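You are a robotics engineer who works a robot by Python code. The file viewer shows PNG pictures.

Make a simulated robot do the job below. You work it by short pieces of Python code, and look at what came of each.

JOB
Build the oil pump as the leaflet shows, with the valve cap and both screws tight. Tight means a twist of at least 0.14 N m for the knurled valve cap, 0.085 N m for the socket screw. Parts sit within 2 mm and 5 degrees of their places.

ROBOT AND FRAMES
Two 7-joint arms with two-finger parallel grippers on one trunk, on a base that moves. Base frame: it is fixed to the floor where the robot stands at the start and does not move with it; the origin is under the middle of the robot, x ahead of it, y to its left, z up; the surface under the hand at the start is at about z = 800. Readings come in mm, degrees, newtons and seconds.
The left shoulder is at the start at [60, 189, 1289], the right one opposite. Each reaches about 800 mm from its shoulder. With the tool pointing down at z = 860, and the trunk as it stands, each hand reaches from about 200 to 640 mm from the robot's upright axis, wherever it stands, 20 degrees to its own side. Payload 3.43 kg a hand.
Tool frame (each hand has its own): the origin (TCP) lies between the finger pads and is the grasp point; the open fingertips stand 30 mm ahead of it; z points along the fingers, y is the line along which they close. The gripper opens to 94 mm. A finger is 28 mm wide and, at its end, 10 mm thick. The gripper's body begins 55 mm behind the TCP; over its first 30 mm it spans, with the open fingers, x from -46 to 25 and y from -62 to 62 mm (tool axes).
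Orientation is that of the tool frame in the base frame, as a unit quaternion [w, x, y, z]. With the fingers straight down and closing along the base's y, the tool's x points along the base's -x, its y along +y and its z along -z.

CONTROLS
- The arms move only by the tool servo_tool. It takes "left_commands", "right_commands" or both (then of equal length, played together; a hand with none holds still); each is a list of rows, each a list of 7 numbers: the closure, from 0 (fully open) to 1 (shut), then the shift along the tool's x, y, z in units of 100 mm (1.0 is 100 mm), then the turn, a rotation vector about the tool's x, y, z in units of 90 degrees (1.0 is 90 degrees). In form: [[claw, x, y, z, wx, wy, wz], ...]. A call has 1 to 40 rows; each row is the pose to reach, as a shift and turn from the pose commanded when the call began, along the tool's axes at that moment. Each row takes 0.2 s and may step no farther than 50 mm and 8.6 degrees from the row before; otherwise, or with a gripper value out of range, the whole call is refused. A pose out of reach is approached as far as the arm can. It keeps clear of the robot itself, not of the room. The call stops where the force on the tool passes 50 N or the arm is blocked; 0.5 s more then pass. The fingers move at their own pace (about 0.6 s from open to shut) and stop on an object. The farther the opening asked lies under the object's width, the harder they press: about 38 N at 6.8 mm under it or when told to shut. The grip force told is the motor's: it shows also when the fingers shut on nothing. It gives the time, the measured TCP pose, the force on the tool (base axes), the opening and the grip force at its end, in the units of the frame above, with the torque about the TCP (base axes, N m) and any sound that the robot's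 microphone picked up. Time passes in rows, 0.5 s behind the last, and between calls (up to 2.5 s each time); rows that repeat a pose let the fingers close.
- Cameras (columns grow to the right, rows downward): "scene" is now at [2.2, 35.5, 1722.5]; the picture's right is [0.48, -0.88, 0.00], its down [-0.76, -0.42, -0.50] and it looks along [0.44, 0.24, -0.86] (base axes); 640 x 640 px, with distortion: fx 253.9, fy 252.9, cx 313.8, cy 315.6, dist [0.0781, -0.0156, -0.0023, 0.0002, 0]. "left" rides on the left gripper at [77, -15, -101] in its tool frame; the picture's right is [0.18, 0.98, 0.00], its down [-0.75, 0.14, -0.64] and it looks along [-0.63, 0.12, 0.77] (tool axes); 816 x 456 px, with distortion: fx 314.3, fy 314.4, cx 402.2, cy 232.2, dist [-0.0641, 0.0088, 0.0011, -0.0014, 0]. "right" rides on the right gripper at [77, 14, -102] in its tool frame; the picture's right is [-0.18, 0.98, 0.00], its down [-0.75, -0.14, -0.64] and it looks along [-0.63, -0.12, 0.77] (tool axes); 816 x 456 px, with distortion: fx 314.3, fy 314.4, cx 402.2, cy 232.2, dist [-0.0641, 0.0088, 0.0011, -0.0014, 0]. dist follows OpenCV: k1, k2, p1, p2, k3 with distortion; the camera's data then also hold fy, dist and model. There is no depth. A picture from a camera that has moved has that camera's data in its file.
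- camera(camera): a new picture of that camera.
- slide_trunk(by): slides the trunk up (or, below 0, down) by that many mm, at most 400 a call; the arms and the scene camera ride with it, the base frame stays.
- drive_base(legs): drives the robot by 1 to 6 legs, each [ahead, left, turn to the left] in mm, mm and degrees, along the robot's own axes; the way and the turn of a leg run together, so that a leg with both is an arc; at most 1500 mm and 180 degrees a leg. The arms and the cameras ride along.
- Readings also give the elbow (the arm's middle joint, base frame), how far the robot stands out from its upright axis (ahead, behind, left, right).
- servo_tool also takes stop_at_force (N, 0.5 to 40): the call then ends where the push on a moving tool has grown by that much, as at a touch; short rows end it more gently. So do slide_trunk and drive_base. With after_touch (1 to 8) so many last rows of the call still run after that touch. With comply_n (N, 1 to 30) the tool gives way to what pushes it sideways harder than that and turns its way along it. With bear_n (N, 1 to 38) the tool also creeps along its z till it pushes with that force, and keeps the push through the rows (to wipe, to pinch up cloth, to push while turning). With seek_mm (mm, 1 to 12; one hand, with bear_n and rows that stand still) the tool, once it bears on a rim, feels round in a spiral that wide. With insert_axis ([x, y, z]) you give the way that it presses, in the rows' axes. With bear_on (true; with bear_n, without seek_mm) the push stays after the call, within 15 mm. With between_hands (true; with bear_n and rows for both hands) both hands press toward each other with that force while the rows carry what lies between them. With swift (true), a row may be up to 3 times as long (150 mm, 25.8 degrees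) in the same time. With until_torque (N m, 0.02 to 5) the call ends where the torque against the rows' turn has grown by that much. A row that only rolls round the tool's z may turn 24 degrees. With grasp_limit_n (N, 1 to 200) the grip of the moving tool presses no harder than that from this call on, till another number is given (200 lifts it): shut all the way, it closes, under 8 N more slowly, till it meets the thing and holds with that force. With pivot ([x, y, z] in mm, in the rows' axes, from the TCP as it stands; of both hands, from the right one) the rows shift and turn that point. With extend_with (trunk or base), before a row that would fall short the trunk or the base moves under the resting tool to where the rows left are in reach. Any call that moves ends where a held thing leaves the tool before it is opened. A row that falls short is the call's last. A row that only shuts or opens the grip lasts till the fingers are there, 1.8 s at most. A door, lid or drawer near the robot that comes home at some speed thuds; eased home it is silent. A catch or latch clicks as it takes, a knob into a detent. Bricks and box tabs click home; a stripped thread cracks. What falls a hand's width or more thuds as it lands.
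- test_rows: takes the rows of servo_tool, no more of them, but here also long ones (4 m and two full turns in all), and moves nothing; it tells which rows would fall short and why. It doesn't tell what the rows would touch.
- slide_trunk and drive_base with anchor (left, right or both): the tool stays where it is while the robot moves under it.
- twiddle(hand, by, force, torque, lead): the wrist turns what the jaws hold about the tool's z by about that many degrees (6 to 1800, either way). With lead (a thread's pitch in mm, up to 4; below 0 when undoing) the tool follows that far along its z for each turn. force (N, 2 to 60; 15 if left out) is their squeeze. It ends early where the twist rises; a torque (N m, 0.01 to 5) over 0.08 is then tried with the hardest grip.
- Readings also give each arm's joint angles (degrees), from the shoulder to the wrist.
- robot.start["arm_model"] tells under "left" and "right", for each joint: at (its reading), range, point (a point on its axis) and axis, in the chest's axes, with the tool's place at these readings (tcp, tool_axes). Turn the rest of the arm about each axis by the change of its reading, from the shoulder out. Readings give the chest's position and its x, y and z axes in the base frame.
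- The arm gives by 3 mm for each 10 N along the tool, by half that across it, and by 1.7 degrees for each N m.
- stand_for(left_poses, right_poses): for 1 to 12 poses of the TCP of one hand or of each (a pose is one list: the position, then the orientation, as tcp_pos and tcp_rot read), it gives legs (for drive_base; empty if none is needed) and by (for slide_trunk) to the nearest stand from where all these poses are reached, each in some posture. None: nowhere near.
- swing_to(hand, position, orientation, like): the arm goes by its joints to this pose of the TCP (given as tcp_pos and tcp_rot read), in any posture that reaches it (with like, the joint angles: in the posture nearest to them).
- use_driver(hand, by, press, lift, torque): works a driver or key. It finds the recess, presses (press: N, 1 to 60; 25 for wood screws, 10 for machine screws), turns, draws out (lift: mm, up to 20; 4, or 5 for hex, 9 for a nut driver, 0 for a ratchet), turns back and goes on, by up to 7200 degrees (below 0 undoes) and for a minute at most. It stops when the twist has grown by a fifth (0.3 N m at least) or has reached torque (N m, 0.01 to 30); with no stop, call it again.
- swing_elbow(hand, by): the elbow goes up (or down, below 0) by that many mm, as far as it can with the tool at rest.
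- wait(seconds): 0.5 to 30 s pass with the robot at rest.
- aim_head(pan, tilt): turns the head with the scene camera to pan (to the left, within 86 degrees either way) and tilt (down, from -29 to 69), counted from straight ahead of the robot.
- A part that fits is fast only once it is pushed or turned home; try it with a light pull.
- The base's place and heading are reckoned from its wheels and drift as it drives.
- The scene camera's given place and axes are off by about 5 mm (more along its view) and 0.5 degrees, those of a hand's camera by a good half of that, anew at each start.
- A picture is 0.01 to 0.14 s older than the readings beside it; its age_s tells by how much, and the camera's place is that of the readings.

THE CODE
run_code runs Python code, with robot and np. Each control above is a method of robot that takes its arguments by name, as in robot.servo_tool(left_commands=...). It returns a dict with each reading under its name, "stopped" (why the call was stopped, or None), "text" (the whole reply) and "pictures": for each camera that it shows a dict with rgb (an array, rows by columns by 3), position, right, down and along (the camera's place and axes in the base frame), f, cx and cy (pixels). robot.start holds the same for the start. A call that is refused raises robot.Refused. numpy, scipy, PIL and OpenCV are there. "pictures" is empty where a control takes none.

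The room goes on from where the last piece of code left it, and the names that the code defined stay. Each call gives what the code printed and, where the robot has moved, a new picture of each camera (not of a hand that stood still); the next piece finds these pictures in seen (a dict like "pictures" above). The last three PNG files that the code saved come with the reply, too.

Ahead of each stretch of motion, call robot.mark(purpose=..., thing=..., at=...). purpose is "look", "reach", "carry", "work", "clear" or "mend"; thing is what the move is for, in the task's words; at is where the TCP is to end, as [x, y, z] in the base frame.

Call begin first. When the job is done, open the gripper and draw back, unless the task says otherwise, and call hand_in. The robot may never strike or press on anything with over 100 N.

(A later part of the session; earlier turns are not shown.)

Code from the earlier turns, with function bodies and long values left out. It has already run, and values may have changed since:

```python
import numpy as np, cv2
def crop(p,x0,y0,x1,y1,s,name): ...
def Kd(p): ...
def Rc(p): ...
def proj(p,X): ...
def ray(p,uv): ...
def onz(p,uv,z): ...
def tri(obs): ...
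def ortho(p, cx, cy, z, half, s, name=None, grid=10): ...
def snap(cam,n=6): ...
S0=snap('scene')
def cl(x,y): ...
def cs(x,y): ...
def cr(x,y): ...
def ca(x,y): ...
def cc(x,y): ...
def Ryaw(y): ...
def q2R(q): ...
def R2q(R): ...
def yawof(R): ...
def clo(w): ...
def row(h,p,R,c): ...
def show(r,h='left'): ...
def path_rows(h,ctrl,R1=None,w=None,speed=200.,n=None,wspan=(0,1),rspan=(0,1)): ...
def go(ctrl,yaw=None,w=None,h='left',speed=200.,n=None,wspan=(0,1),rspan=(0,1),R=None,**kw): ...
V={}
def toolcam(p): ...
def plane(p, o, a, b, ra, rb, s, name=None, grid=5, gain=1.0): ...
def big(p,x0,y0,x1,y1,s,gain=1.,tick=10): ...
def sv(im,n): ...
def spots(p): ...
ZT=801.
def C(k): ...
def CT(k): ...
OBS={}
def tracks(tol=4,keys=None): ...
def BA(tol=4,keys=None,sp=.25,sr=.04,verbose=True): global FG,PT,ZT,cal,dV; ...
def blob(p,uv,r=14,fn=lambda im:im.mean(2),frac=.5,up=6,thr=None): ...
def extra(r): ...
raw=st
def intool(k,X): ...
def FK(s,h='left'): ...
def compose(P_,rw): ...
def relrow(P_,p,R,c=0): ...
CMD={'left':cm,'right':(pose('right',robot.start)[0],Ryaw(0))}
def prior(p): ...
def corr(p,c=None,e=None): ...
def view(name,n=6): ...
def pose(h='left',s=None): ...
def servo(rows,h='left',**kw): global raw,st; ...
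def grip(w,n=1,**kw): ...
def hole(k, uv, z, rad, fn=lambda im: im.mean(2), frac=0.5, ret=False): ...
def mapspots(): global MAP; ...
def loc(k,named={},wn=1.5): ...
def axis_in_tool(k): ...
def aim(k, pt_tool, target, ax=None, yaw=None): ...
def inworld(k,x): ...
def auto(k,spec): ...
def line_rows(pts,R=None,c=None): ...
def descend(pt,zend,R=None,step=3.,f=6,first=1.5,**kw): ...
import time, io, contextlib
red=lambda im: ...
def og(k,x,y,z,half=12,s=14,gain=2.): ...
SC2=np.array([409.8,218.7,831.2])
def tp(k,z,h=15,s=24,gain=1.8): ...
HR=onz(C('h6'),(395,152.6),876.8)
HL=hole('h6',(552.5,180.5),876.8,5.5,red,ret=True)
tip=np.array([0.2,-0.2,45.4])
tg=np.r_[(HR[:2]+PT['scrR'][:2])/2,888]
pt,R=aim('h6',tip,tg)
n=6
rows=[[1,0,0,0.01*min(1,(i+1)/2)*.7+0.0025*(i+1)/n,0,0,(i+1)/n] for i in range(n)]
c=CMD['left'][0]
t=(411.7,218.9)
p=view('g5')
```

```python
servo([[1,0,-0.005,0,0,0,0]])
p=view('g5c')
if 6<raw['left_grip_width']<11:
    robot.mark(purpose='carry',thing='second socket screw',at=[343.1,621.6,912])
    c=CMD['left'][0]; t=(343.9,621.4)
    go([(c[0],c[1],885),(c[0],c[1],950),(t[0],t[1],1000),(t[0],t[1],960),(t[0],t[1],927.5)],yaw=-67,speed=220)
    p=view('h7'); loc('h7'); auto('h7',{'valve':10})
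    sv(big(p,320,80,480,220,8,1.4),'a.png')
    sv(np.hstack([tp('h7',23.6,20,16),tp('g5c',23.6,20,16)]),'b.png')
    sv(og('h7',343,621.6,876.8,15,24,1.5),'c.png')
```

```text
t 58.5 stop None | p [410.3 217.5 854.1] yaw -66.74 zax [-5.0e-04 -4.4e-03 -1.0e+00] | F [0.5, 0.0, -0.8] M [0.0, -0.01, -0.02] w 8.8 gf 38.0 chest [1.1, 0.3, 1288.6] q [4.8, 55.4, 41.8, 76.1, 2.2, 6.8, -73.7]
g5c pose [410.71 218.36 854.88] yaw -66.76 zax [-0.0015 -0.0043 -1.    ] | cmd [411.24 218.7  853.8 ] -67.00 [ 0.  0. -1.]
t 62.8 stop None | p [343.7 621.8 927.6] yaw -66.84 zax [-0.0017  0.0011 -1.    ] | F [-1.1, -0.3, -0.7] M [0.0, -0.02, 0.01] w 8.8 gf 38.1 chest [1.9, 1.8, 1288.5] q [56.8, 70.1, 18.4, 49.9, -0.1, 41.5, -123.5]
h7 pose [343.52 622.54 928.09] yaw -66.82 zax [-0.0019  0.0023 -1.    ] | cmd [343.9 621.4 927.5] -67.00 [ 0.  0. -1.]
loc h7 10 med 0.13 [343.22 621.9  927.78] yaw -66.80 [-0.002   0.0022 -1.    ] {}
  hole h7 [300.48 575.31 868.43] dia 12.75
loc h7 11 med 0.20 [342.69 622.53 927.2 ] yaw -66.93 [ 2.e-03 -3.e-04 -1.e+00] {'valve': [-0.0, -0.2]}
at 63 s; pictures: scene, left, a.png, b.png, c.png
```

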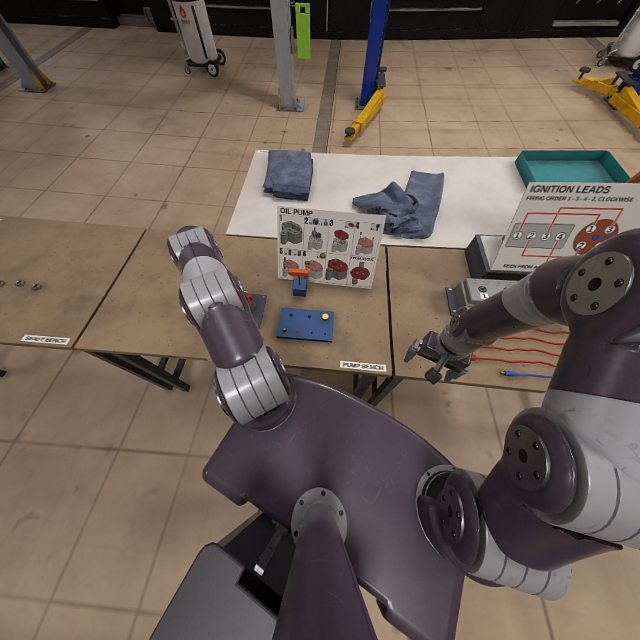

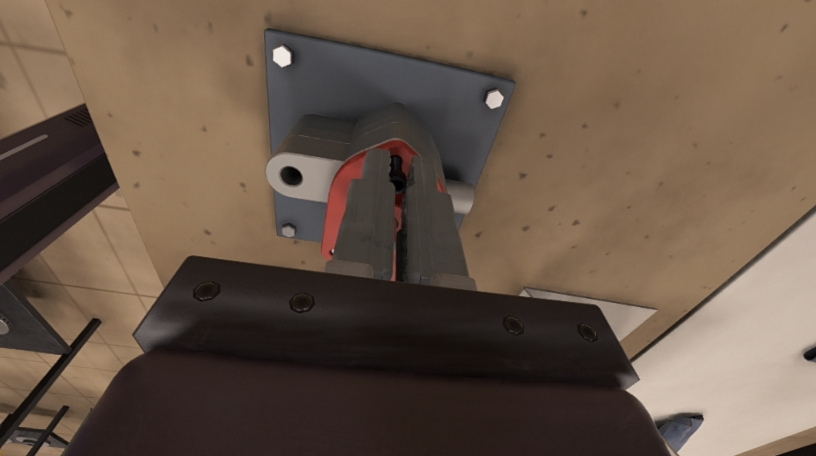

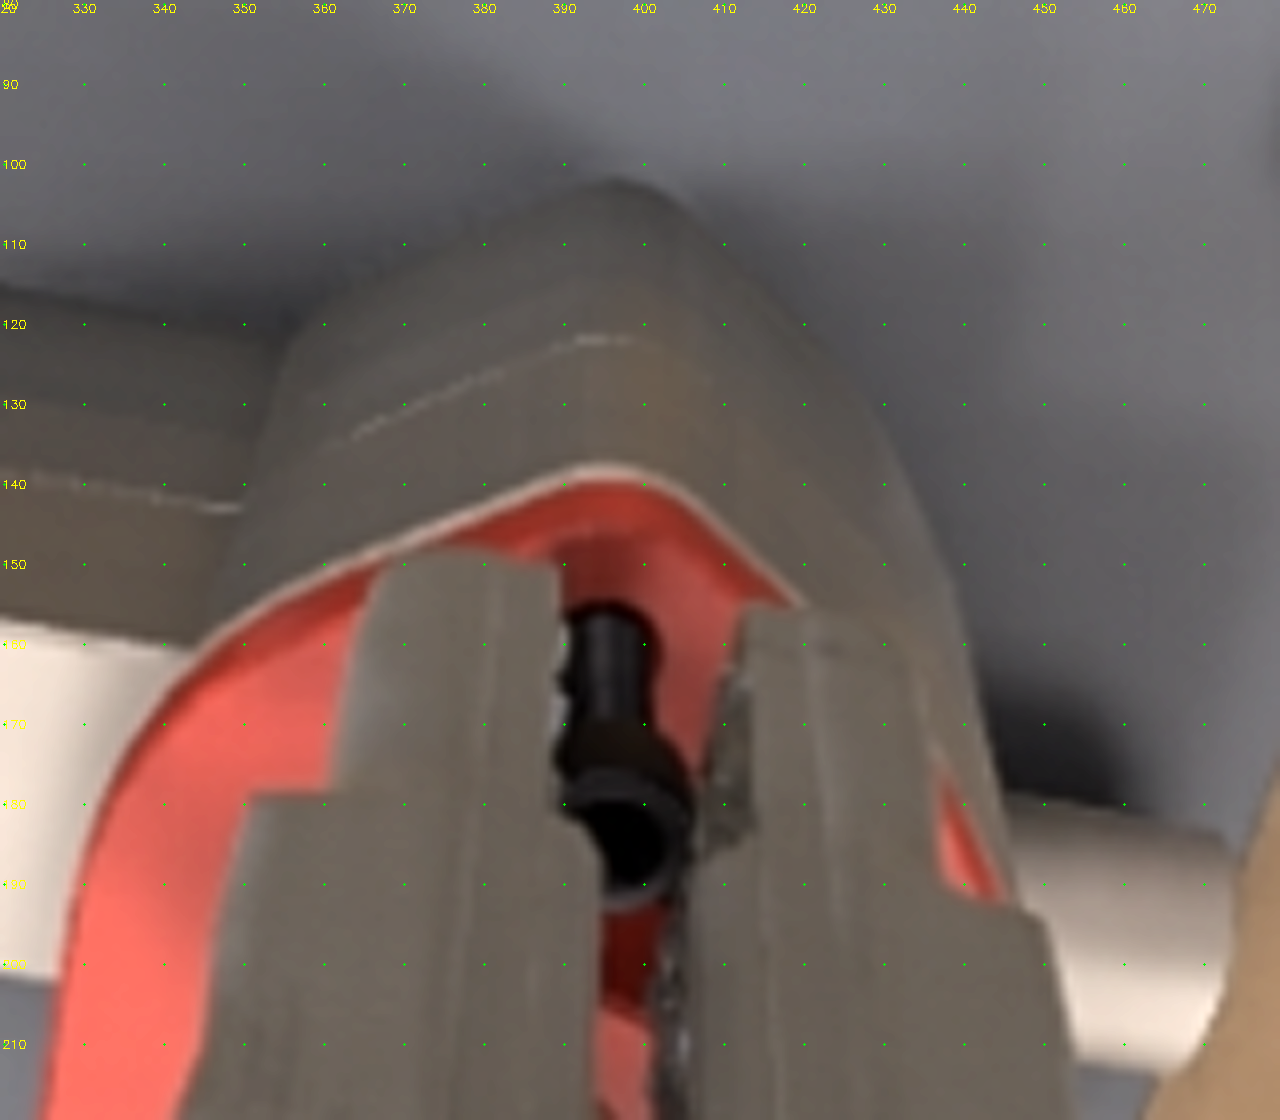

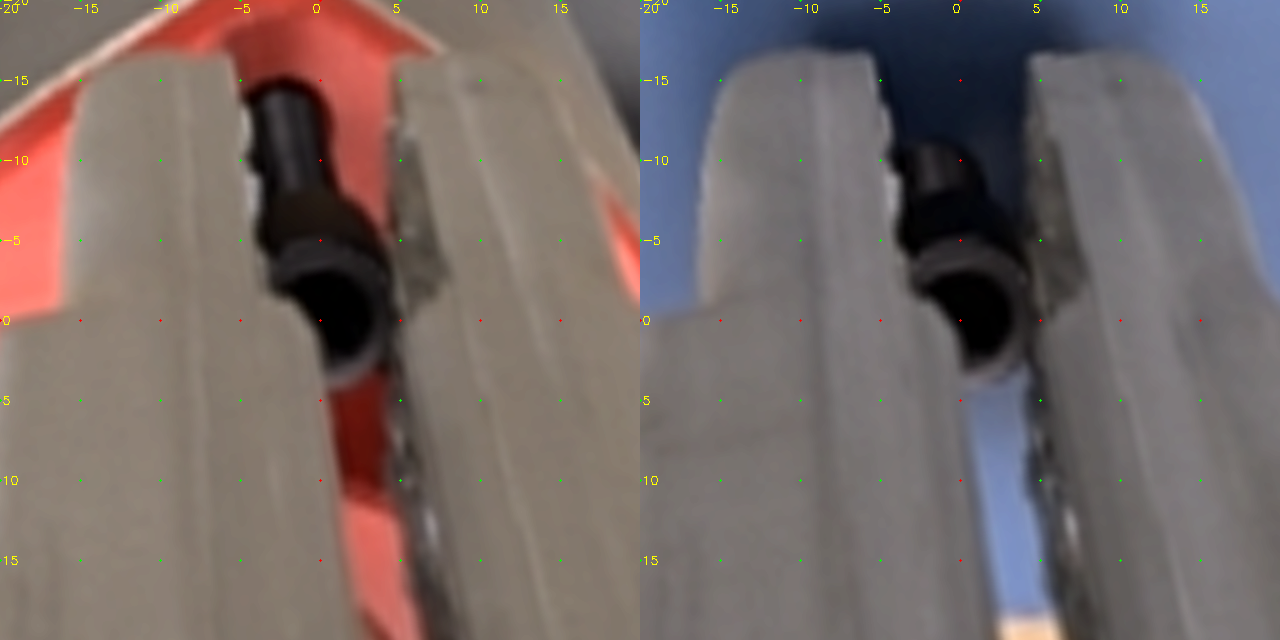

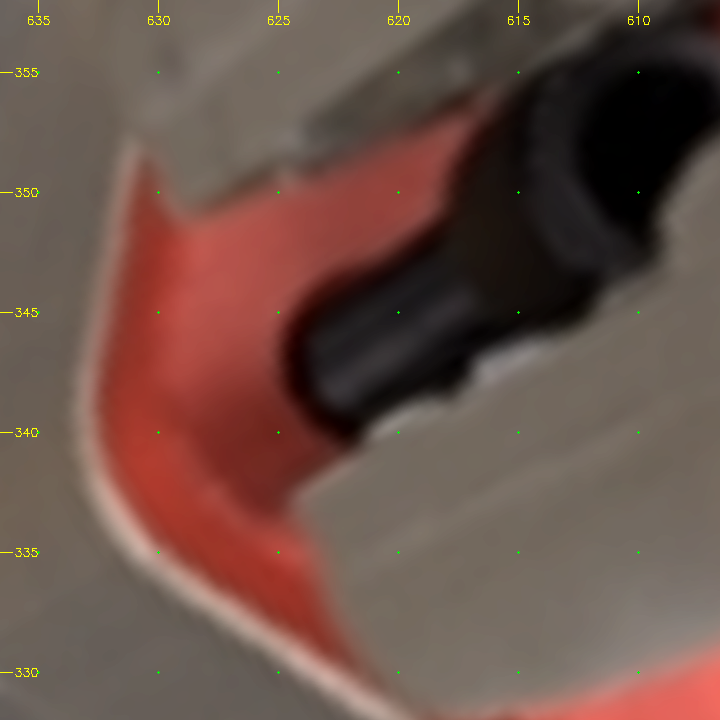

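```python
with contextlib.redirect_stdout(io.StringIO()):
    OBS['boltB']['h7']=hole('h7',(494.5,99.5),811.5,9); OBS['boltB']['h4']=hole('h4',(448.5,186.5),811.5,8.5); del OBS['boltB']['L0']
    OBS['boltA']['i4o']=hole('i4o',(476,174),812,9)
    OBS['boltC']={'h7':hole('h7',(282,56.5),812,9),'h6':hole('h6',(604,32),812,8.5),'i4':hole('i4',(624,38),812,8.5)}
    OBS['dowA']['i4o']=hole('i4o',(341,123),875.8,3); OBS['dowA']['h6']=hole('h6',(446.5,108),875.8,3)
    OBS['idler1']['i4o']=hole('i4o',(407.5,119.5),882,7,lambda im:im[...,2]); OBS['idler1']['h6']=(449.2,165.8); OBS['idler1']['i4']=(455.8,188.6)
KEYS=['L0','h1','g1','h2','h3','i1','g2','h4','i2','g3','g4','h6','i4','i4o','g5','h7']
BA(3,keys=KEYS,sp=.8,sr=.12); mapspots()
q=C('h7'); print(q['pt'],q['Rt'][:,2])
tip=np.array([0.6,-0.35,45.5]); print(inworld('h7',tip), hole('h6',(552.5,180.5),876.8,5.5,red,ret=True))
sv(og('h7',343,621.6,876.8,10,40,1.5),'c.png')
```

```text
cal [-1.85  2.99  0.5  -0.24  0.17 -0.09] sd [0.3  0.15 0.67 0.04 0.05 0.07 0.72] ZT 799.66 fing [13.61  0.76 29.98] tracks 66
[[0.4, -0.2], [0.1, 0.6], [-0.1, -0.3], [0.1, 0.1], [0.1, 0.3], [-0.1, -0.4], [0.6, 0.1], [-0.2, 0.3], [0.2, -0.2], [-0.6, 0.5], [0.0, -0.1]]
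L0 41 med 0.08 [-0.17  0.27 -0.4   0.01 -0.08  0.06]
h1 31 med 0.12 [-0.27 -0.38  0.52 -0.02  0.05  0.  ]
g1 18 med 0.10 [ 0.3   0.44 -0.52 -0.1  -0.01 -0.06]
h2 38 med 0.06 [-0.34 -0.36  1.07  0.02 -0.    0.05]
h3 24 med 0.07 [ 0.35 -0.02  0.27 -0.04  0.03 -0.06]
i1 16 med 0.07 [-0.31 -0.49 -0.27  0.03  0.03  0.01]
g2 20 med 0.13 [ 0.41 -0.6   0.26  0.08 -0.06  0.  ]
h4 33 med 0.11 [-0.07 -0.38  0.42 -0.04  0.04 -0.05]
i2 25 med 0.08 [-0.19 -0.18 -0.47  0.08 -0.   -0.01]
g3 9 med 0.06 [ 0.11 -0.09 -0.45 -0.   -0.06  0.05]
g4 13 med 0.12 [ 0.13 -0.05  0.43 -0.05  0.04  0.04]
h6 23 med 0.06 [-0.12  0.1   0.96 -0.   -0.01 -0.1 ]
i4 21 med 0.05 [ 0.8   1.09 -0.6   0.03  0.   -0.04]
i4o 24 med 0.08 [-0.12  0.68 -0.17  0.    0.02 -0.01]
g5 7 med 0.26 [ 0.24  0.63 -0.14  0.03  0.04 -0.03]
h7 25 med 0.13 [-0.68 -0.35 -0.58 -0.03 -0.12  0.04]
idler0 [449.75 311.62 854.23] {'L0': [-0.0, 0.3], 'h1': [-0.1, -0.1], 'g1': [0.1, 0.0]}
boltA [446.67 535.62 812.6 ] {'L0': [-0.0, 0.0], 'h1': [-0.1, -0.0], 'g1': [0.1, 0.1], 'h2': [-0.0, -0.2], 'i4o': [0.1, -0.1]}
drive0 [420.61 380.44 885.38] {'L0': [-0.0, -0.0], 'h1': [0.2, 0.7], 'h2': [0.1, -0.1], 'g2': [-0.2, -0.2]}
valve [300.02 576.19 868.95] {'L0': [0.2, -0.2], 'h2': [0.0, 0.0], 'h3': [0.0, 0.1], 'i1': [0.0, 0.1], 'h4': [-0.2, -0.0], 'i2': [-0.1, 0.1], 'h6': [0.1, -0.0], 'i4': [-0.1, 0.0], 'h7': [-0.3, -0.2]}
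scrR [379.67 534.67 869.02] {'L0': [0.1, 0.1], 'h2': [-0.0, 0.1], 'h3': [0.0, 0.0], 'i1': [0.1, -0.1], 'h4': [-0.1, 0.2], 'i2': [-0.0, -0.2]}
scrL [342.95 621.41 868.96] {'L0': [0.2, -0.1], 'h2': [0.1, -0.1], 'h3': [-0.1, 0.1], 'i1': [-0.1, 0.0], 'h4': [-0.0, -0.1], 'i2': [0.0, 0.1]}
boreI [367.67 562.1  845.26] {'L0': [0.1, -0.4], 'h2': [-0.1, 0.1]}
boreD [355.16 594.01 844.2 ] {'L0': [-0.0, 0.1], 'h2': [0.0, -0.0]}
boltB [390.62 668.45 812.21] {'h2': [0.1, 0.1], 'h4': [-0.4, 0.2], 'h7': [-0.2, -0.2]}
dowA [345.49 543.3  876.29] {'h2': [-0.0, 0.1], 'h3': [0.1, -0.1], 'h4': [0.1, 0.1], 'i2': [-0.2, 0.0], 'h6': [-0.1, 0.1], 'i4o': [-0.1, -0.2]}
idler1 [367.93 562.17 882.15] {'h4': [-0.0, 0.1], 'i2': [0.1, -0.2], 'h6': [0.0, -0.0], 'i4': [-0.0, 0.0], 'i4o': [0.0, 0.1]}
cA [623.13 148.52 807.45] {'g2': [0.1, 0.1], 'g3': [0.0, -0.0]}
cB [551.35 162.05 807.37] {'h1': [0.0, -0.0], 'g1': [-0.3, -0.1], 'g2': [-0.1, -0.1], 'g3': [-0.4, -0.0]}
cL [549.67 122.49 807.31] {'h1': [0.1, 0.0], 'g1': [-0.1, -0.0], 'g2': [0.0, -0.0]}
cBoss [572.45 141.96 823.14] {'h1': [-0.1, -0.0], 'g1': [-0.1, -0.0], 'g2': [0.2, 0.1], 'g3': [0.0, 0.0]}
boltC [262.45 614.48 813.09] {'h6': [-0.1, -0.1], 'i4': [0.2, -0.1], 'h7': [0.3, 0.1]}
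map 72
[342.83379615 622.1848032  927.5088613 ] [ 2.08558142e-04  1.73346963e-03 -9.99998476e-01]
  hole h6 [343.21 621.61 876.8 ] dia 6.71
[342.29 622.68 882.01] [343.20923276 621.61378843 876.8       ]
at 63 s; pictures: c.png
```

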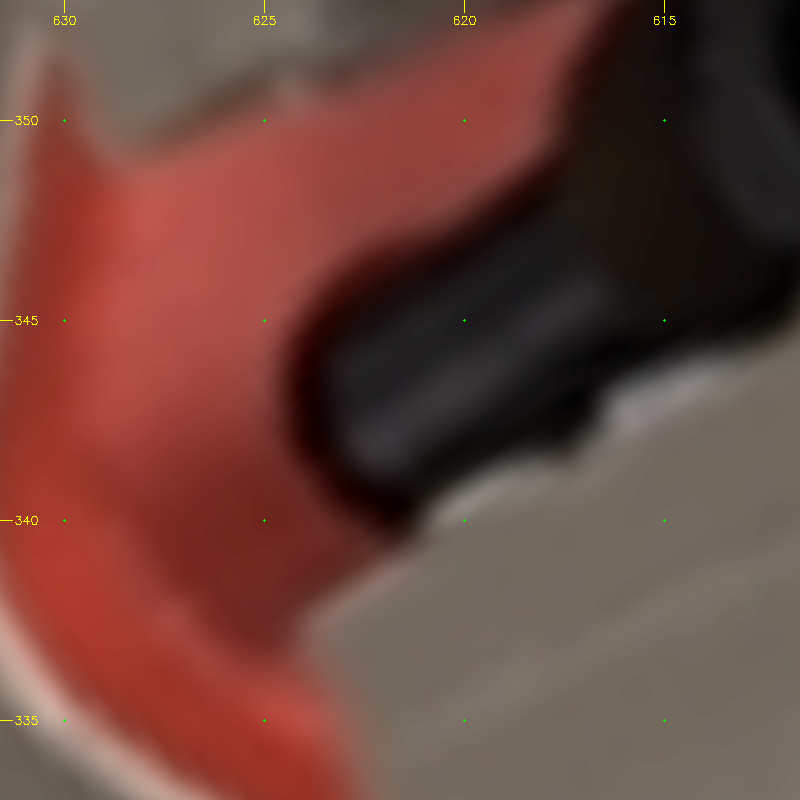

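```python
pt,R=aim('h7',tip,(343.1,621.35,882)); print(pt)
r=descend(pt,908,R,step=2.2,f=4,first=1)
p=view('i5'); loc('i5'); auto('i5',{'valve':10,'boltB':9,'boltC':9})
print(inworld('i5',tip))
sv(big(p,320,90,480,230,8,1.4),'a.png')
```

```text
[344.71492254 620.07291931 927.49046914]
t 65.3 stop stopped in row 10 (left hand): the force on the tool changed by as much as was asked; the commanded pose now lies on the row's line, as far along as the tool got | p [344.  619.9 910.3] yaw -66.84 zax [-4.4e-03  5.0e-04 -1.0e+00] | F [-2.3, 0.4, 1.0] M [0.05, 0.06, 0.04] w 8.8 gf 37.5 chest [1.4, 1.9, 1288.5] q [56.6, 72.7, 18.1, 48.2, -0.2, 40.9, -123.2]
   > stopped in row 10 (left hand): the force on the tool changed by as much as was asked; the commanded pose now lies on the row's line, as far along as the tool got
   (commanded place re-read)
i5 pose [343.86 621.22 911.51] yaw -66.81 zax [-3.4e-03  8.0e-04 -1.0e+00] | cmd [344.71 620.07 910.3 ] -67.00 [ 0.  0. -1.]
loc i5 21 med 0.16 [343.42 620.35 911.9 ] yaw -66.82 [-0.0019  0.0026 -1.    ] {}
  hole i5 [300.35 576.21 868.95] dia 12.64
  hole i5 [390.96 668.4  812.21] dia 11.30
  hole i5 [262.4  614.53 813.09] dia 11.23
loc i5 24 med 0.23 [343.23 620.32 911.81] yaw -66.80 [-0.001   0.0025 -1.    ] {'valve': [-0.4, -0.1], 'boltB': [-0.2, -0.3], 'boltC': [0.2, 0.2]}
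[342.63 620.85 866.31]
at 65 s; pictures: scene, left, a.png
```

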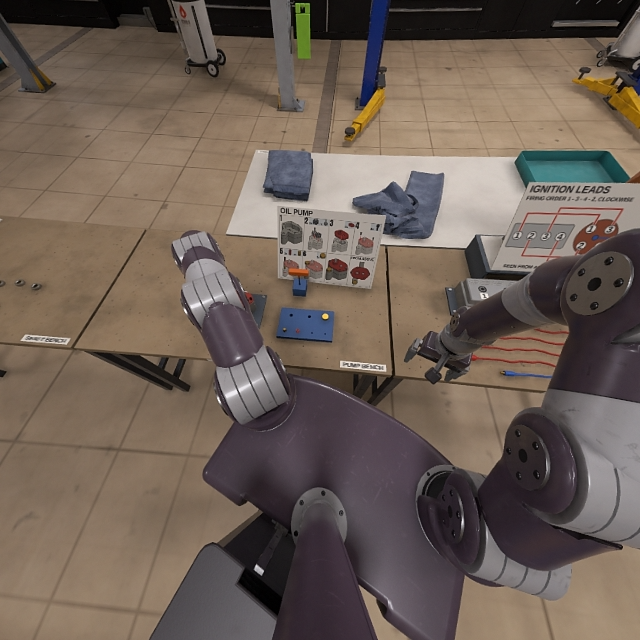

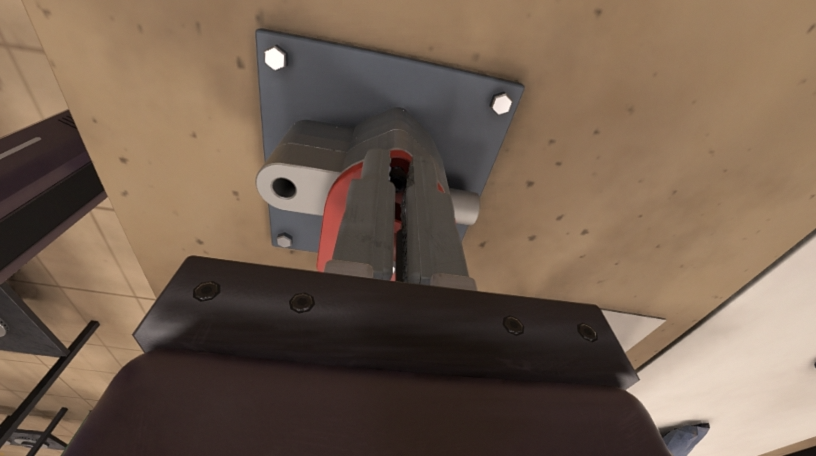

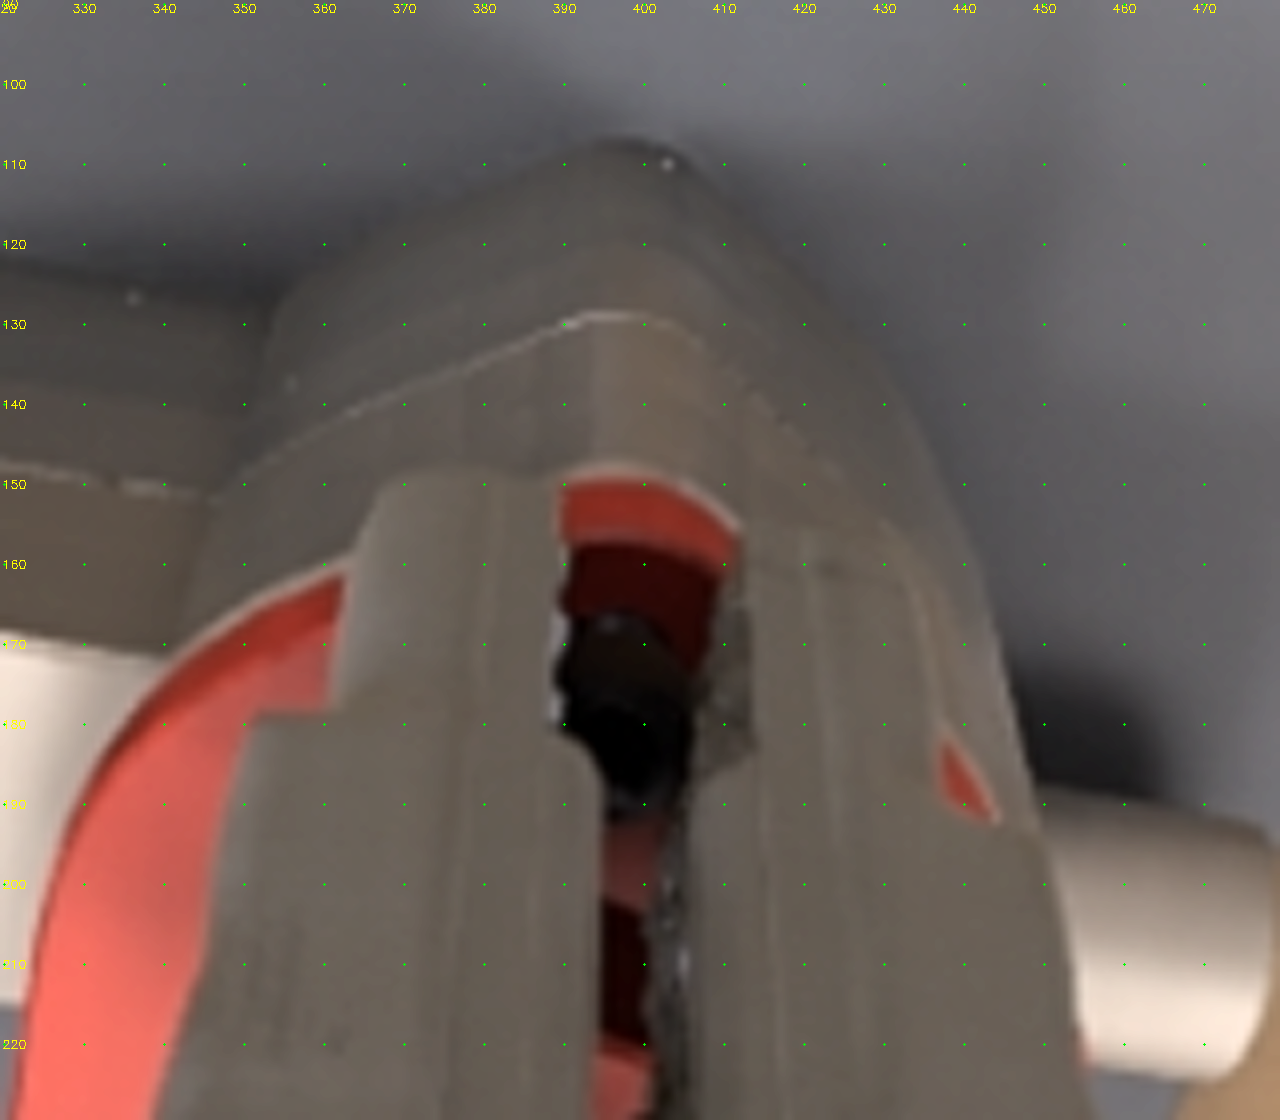

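```python
sv(big(V['h2'],0,145,220,315,6,1.1),'a.png')
sv(big(V['L0'],345,180,425,270,12,1.1),'b.png')
sv(big(V['h6'],0,160,230,355,6,1.1),'c.png')
```

```text
at 65 s; pictures: a.png, b.png, c.png
```

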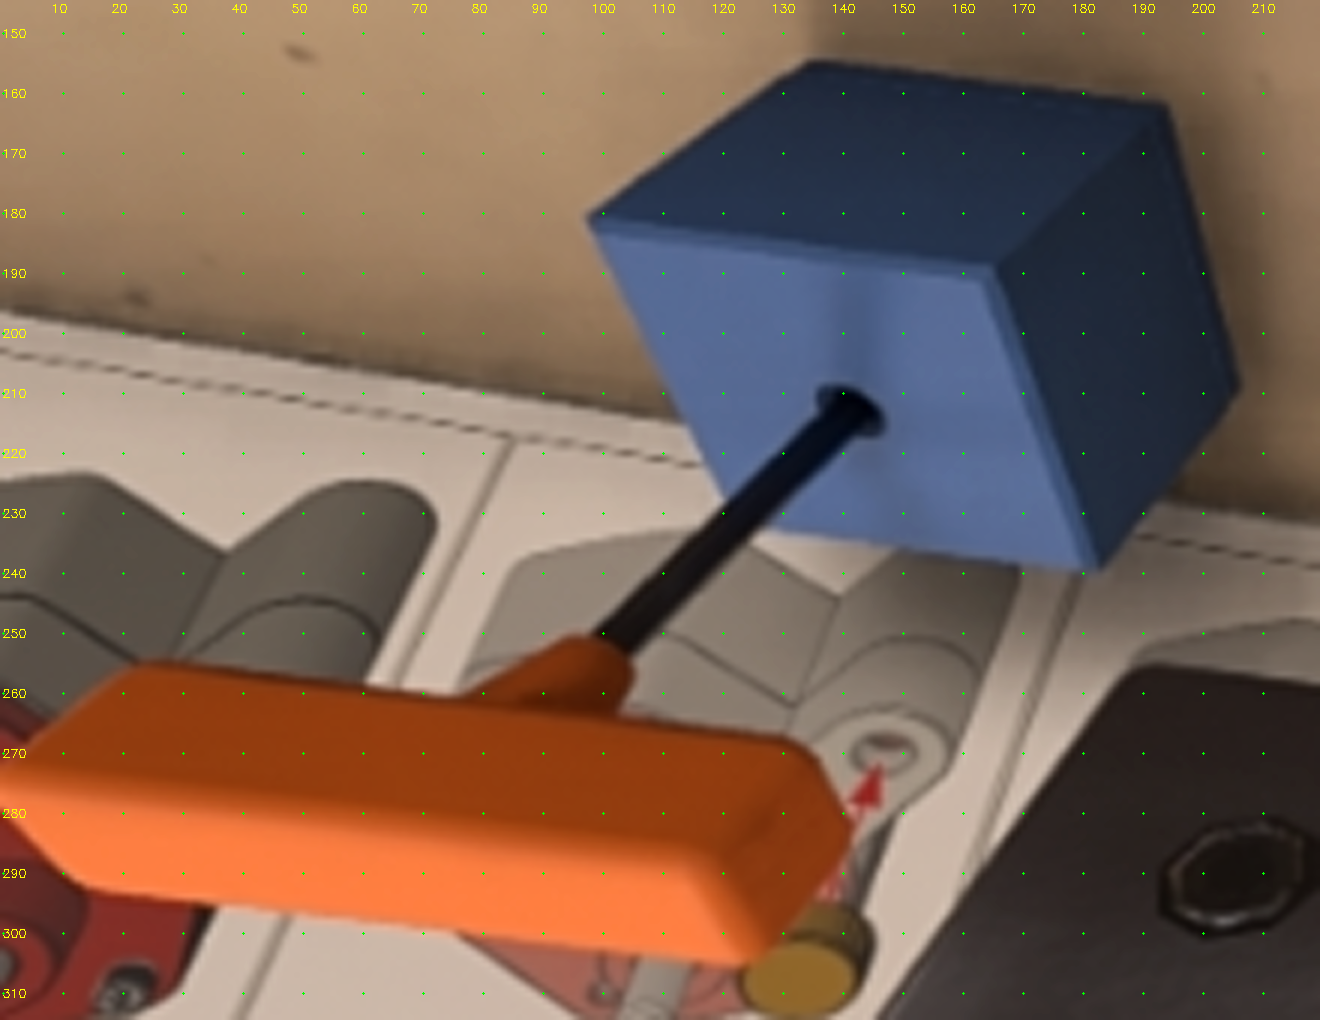

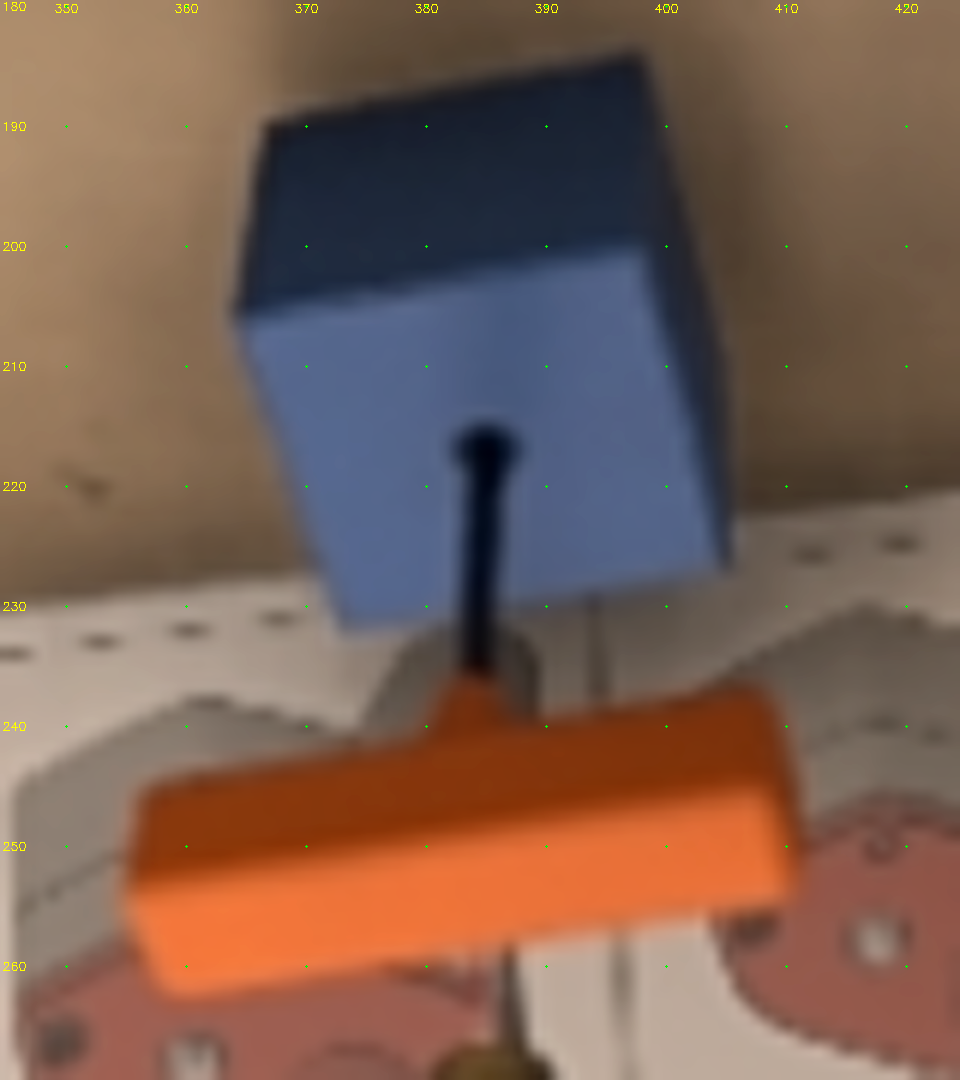

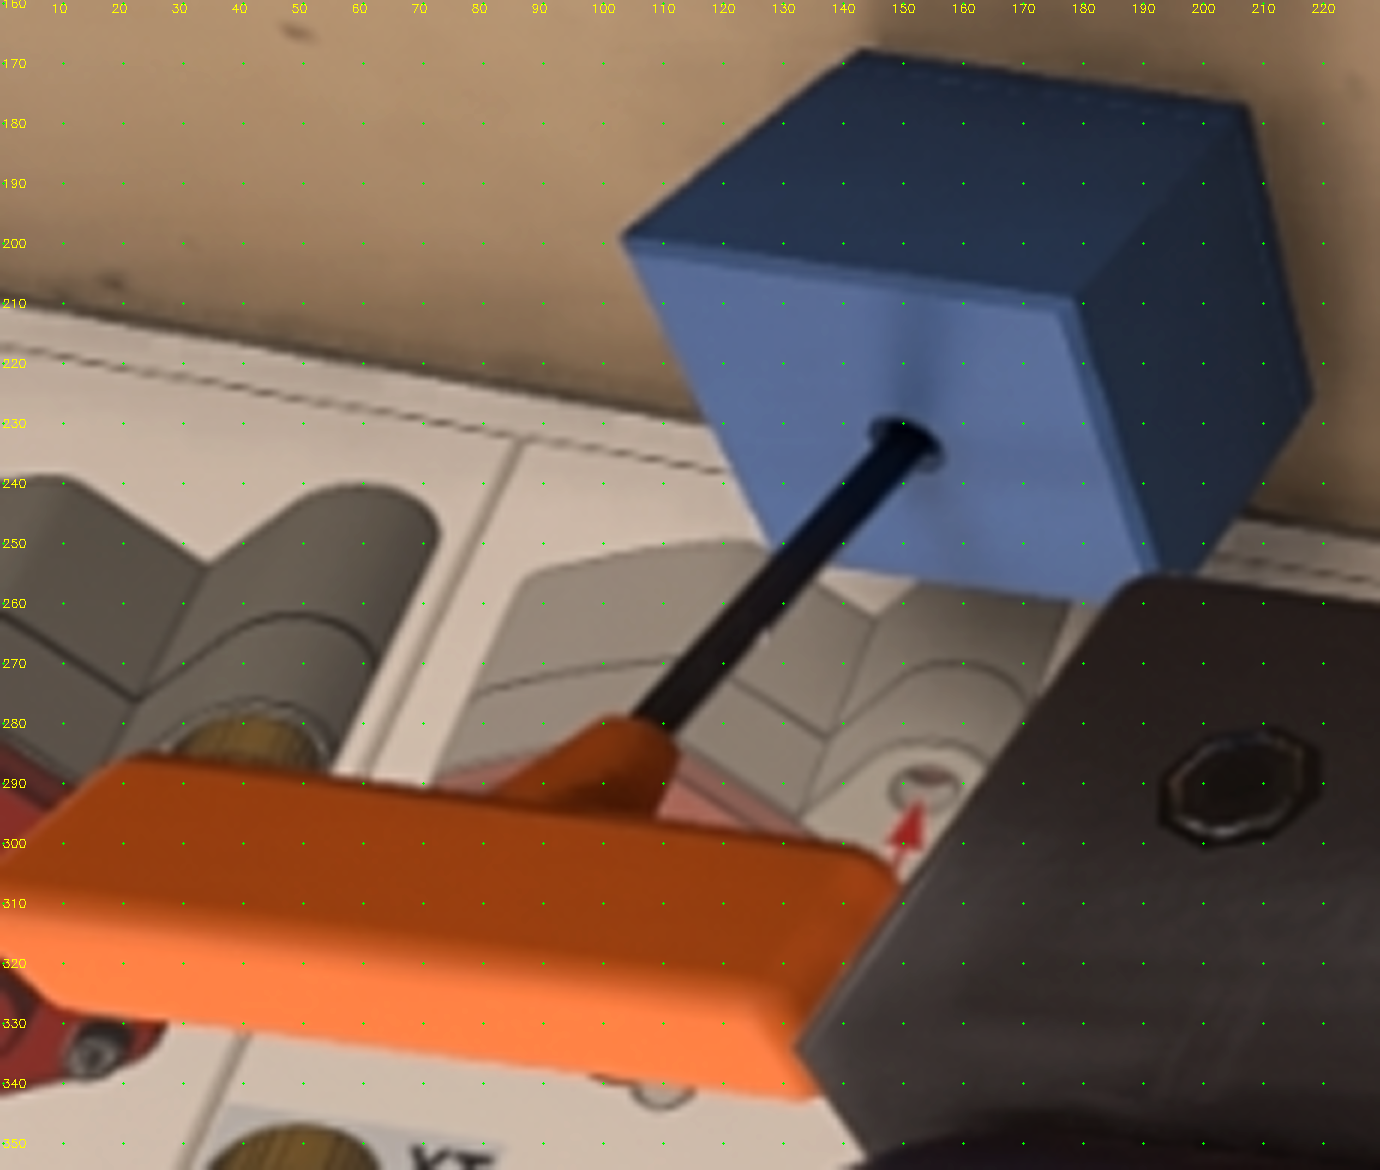

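```python
UB=np.array([np.cos(np.radians(22.95)),np.sin(np.radians(22.95)),0]); VB=np.array([-UB[1],UB[0],0])
def T3(d):
    X,e=tri([(C(k),uv) for k,uv in d.items()]); print(X,'u %.1f v %.1f'%(X@UB,X@VB),e); return X
KH=T3({'L0':(385,217),'h2':(141.3,212.8),'h6':(150.7,233.5)})
T3({'L0':(364,206),'h2':(97.5,181),'h6':(103,199.5)})
T3({'L0':(398,200.3),'h2':(164.5,190),'h6':(177.5,210.5)})
print('handle'); 
a=T3({'L0':(408.7,245),'h2':(117.5,286.5),'h6':(127,325.5)})
b=T3({'L0':(410.7,254.5),'h2':(126,305)})
c_=T3({'L0':(408,236.3),'h2':(133,267.3),'h6':(145,301)})
for uv in[(355,253.7),(358.5,263)]: X=onz(C('L0'),uv,a[2]); print(X,X@UB,X@VB)
T3({'L0':(384.3,237),'h2':(100,254),'h6':(106.5,283)})
print('leaflet')
X=onz(C('i4o'),(577,233),ZT); print(X,X@UB,X@VB); v0=X@VB
for k,uv in [('i4o',(759,385))]:
    q=C(k); d=ray(q,uv); X=q['position']+d*(v0-q['position']@VB)/(d@VB); print(X,X@UB)
d=ray(S0,cs(122,78)); X=S0['position']+d*(v0-4-S0['position']@VB)/(d@VB); print(X,X@UB)
sv(np.hstack([plane(C(k),KH*[1,1,0],-VB,(0,0,-1),(-50,50),(-950,-830),5,grid=10) for k in('L0','h2','h6')]),'a.png')
```

```text
[554.5 415.1 849.5] u 672.5 v 166.0 [array([0.1, 0.1]), array([0., 0.]), array([-0.1, -0.3])]
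[539.8 379.1 848.4] u 644.9 v 138.6 [array([0. , 0.1]), array([-0.1,  0.1]), array([ 0.1, -0.3])]
[519.  430.  848.5] u 645.6 v 193.6 [array([ 0., -0.]), array([0.1, 0.2]), array([-0.1, -0.2])]
handle
[531.1 447.4 935.2] u 663.5 v 204.9 [array([-0.2, -0.3]), array([-0.7,  1. ]), array([ 1. , -0.4])]
[548.1 453.9 935.8] u 681.7 v 204.3 [array([-0. , -0.1]), array([0. , 0.1])]
[531.1 447.  917.5] u 663.4 v 204.5 [array([0., 0.]), array([-0.1,  0.3]), array([ 0. , -0.4])]
[561.53805565 376.4368689  935.2       ] 663.8729383635937 127.68095363588371
[579.23681342 383.11585467 935.2       ] 682.775080937145 126.93003180472596
[552.2 416.  902.3] u 670.7 v 167.8 [array([0.3, 0.4]), array([-0.4, -0.3]), array([ 0. , -0.7])]
leaflet
[571.26055206 538.15864604 799.66300357] 735.8856538593991 272.8106506177858
[637.77634509 566.32444578 934.93051578] 808.1190463977726
[ 714.37002471  594.41384508 1057.68668201] 889.602824600025
at 65 s; pictures: a.png
```

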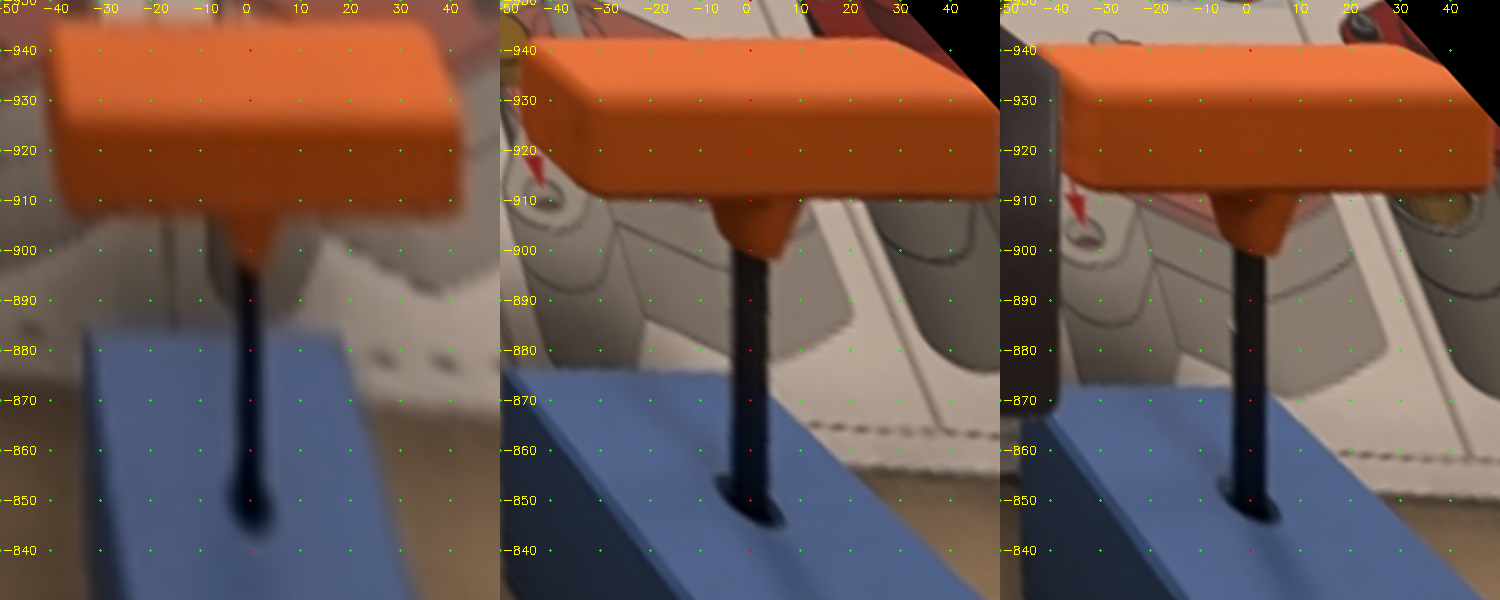

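```python
robot.mark(purpose='clear',thing='second socket screw',at=[343,621,911.5])
grip(22)
p=view('i5o'); loc('i5o')
robot.mark(purpose='reach',thing='hex key',at=[554.5,415.1,945.5])
c=CMD['left'][0]; t=(555.6,414.9)
go([(c[0],c[1],950),(c[0],c[1],1005),(t[0],t[1],1015),(t[0],t[1],980),(t[0],t[1],945.3)],yaw=-67,w=40,speed=200,wspan=(.3,.7))
p=view('g6'); loc('g6'); print(intool('g6',(554.5,415.1,936.5)),intool('g6',KH))
sv(tp('g6',intool('g6',(554.5,415.1,935.5))[2],50,9,1.1),'a.png')
sv(tp('i5o',23.4,20,16),'b.png')
```

```text
t 65.8 stop None | p [343.8 620.  911.3] yaw -66.84 zax [-4.4e-03  5.0e-04 -1.0e+00] | F [-1.1, 0.1, -0.3] M [-0.02, 0.01, -0.04] w 22.0 gf 0.1 chest [2.2, 1.8, 1288.5] q [56.6, 73.0, 17.9, 47.9, -0.2, 41.1, -123.3]
   > left_mean force: [-0.63, 0.74, 0.52]
   > right_mean force: [0.36, -0.09, 0.31]
i5o pose [343.77 620.69 911.49] yaw -66.86 zax [-0.0043  0.0014 -1.    ] | cmd [344.71 620.07 910.3 ] -67.00 [ 0.  0. -1.]
loc i5o 18 med 0.14 [343.99 620.65 911.47] yaw -66.82 [-0.0033  0.002  -1.    ] {}
t 69.6 stop None | p [554.5 414.4 947.2] yaw -67.25 zax [ 0.0011  0.0017 -1.    ] | F [0.3, 0.5, 0.0] M [-0.02, 0.0, 0.01] w 41.1 gf 0.1 chest [2.3, 0.4, 1289.3] q [24.5, 74.6, 13.1, 43.0, -0.1, 49.2, -91.6]
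g6 pose [554.62 415.67 947.54] yaw -67.23 zax [ 9.e-04  2.e-03 -1.e+00] | cmd [555.6 414.9 945.3] -67.00 [ 0.  0. -1.]
loc g6 3 med 0.13 [554.44 415.01 946.96] yaw -67.17 [ 0.0032  0.0023 -1.    ] {}
[ 0.05  0.05 10.46] [-3.000e-02 -2.800e-01  9.746e+01]
at 70 s; pictures: scene, left, a.png, b.png
```

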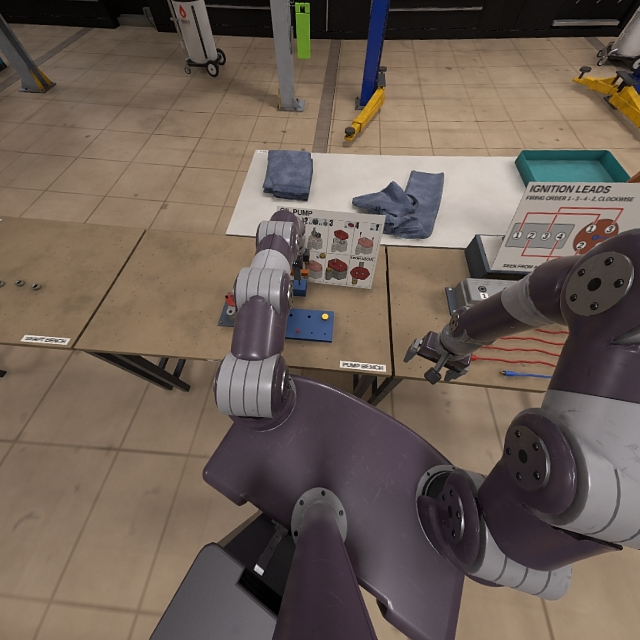

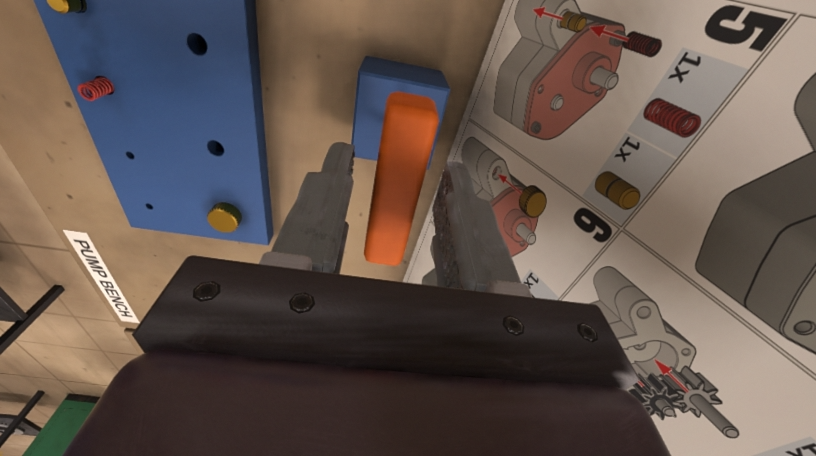

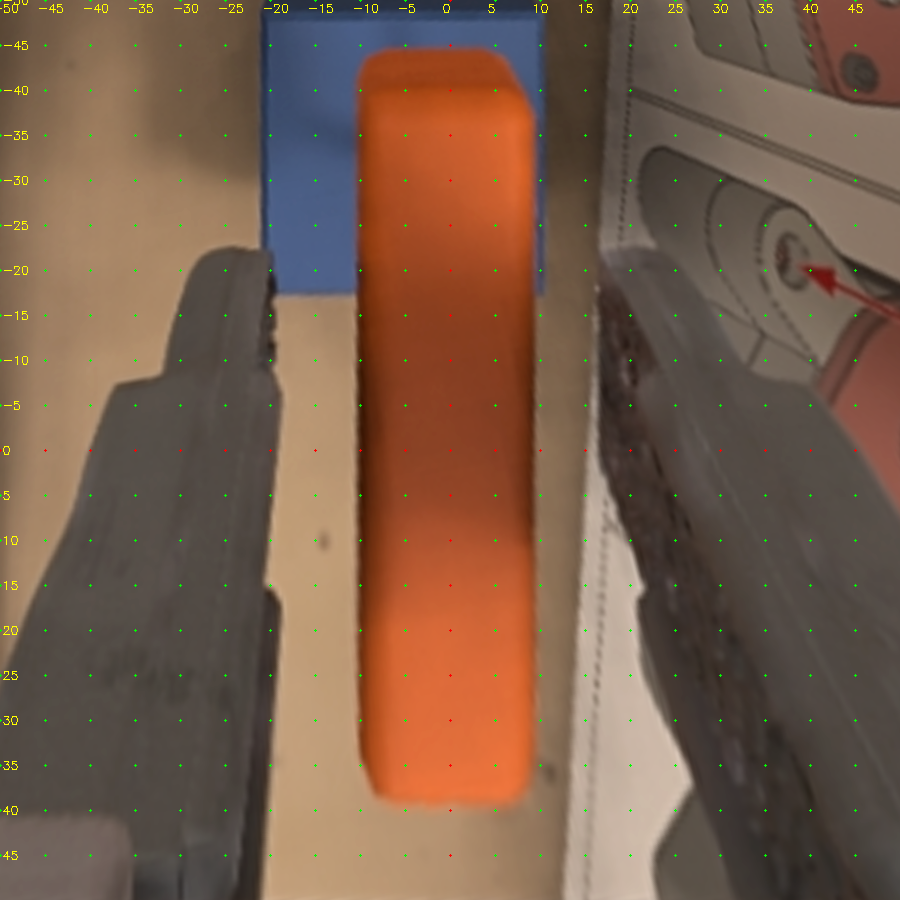

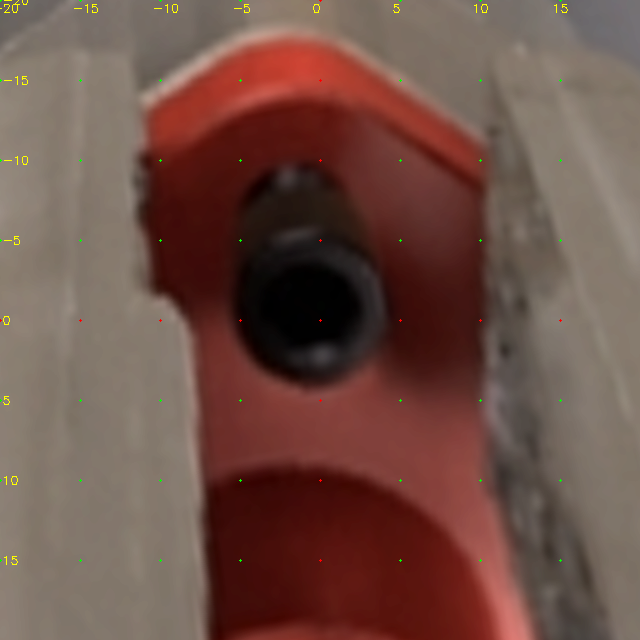

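```python
Sa=snap('scene',10)
grip(0,grasp_limit_n=200)
p=view('g6c'); loc('g6c')
if 16<raw['left_grip_width']<24:
    robot.mark(purpose='carry',thing='hex key',at=[379.7,534.7,1035])
    c=CMD['left'][0]; KEYCMD=(CMD['left'][0].copy(),CMD['left'][1].copy())
    go([(c[0],c[1],c[2]+66)],speed=100)
    p=view('g6u'); loc('g6u')
    Sb=snap('scene',12)
    sv(np.hstack([tp(k,11.5,50,7,1.1) for k in('g6c','g6u')]),'a.png')
    sv(np.hstack([plane(s,KH*[1,1,0],-VB,(0,0,-1),(-50,50),(-1030,-790),4,grid=10) for s in(S0,Sa,Sb)]),'b.png')
```

```text
t 70.2 stop None | p [553.8 415.3 946.8] yaw -67.25 zax [ 0.  0. -1.] | F [0.3, 0.2, 0.2] M [-0.02, -0.01, 0.01] w 18.8 gf 37.7 chest [2.3, 0.3, 1289.3] q [24.5, 74.7, 12.9, 42.8, 0.0, 49.5, -91.7]
   > left_mean force: [-0.05, 0.19, 0.1]
   > right_mean force: [0.19, -0.26, -0.07]
g6c pose [554.65 415.99 947.14] yaw -67.25 zax [-7.e-04  5.e-04 -1.e+00] | cmd [555.6 414.9 945.3] -67.00 [ 0.  0. -1.]
loc g6c 3 med 0.58 [555.09 415.77 947.66] yaw -67.17 [ 2.2e-03  9.0e-04 -1.0e+00] {}
t 71.6 stop None | p [ 554.6  415.1 1012.4] yaw -67.25 zax [ 0.  0. -1.] | F [0.0, 0.4, 0.0] M [0.02, 0.01, 0.04] w 18.8 gf 37.9 chest [2.3, 0.3, 1289.3] q [24.5, 64.2, 14.0, 49.3, 0.0, 52.3, -91.7]
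g6u pose [ 554.64  415.58 1012.98] yaw -67.27 zax [ 0.      0.0011 -1.    ] | cmd [ 555.6  414.9 1011.3] -67.00 [ 0.  0. -1.]
loc g6u 6 med 0.11 [ 554.72  415.57 1013.08] yaw -67.25 [-2.0e-04  1.1e-03 -1.0e+00] {}
at 72 s; pictures: scene, left, a.png, b.png
```

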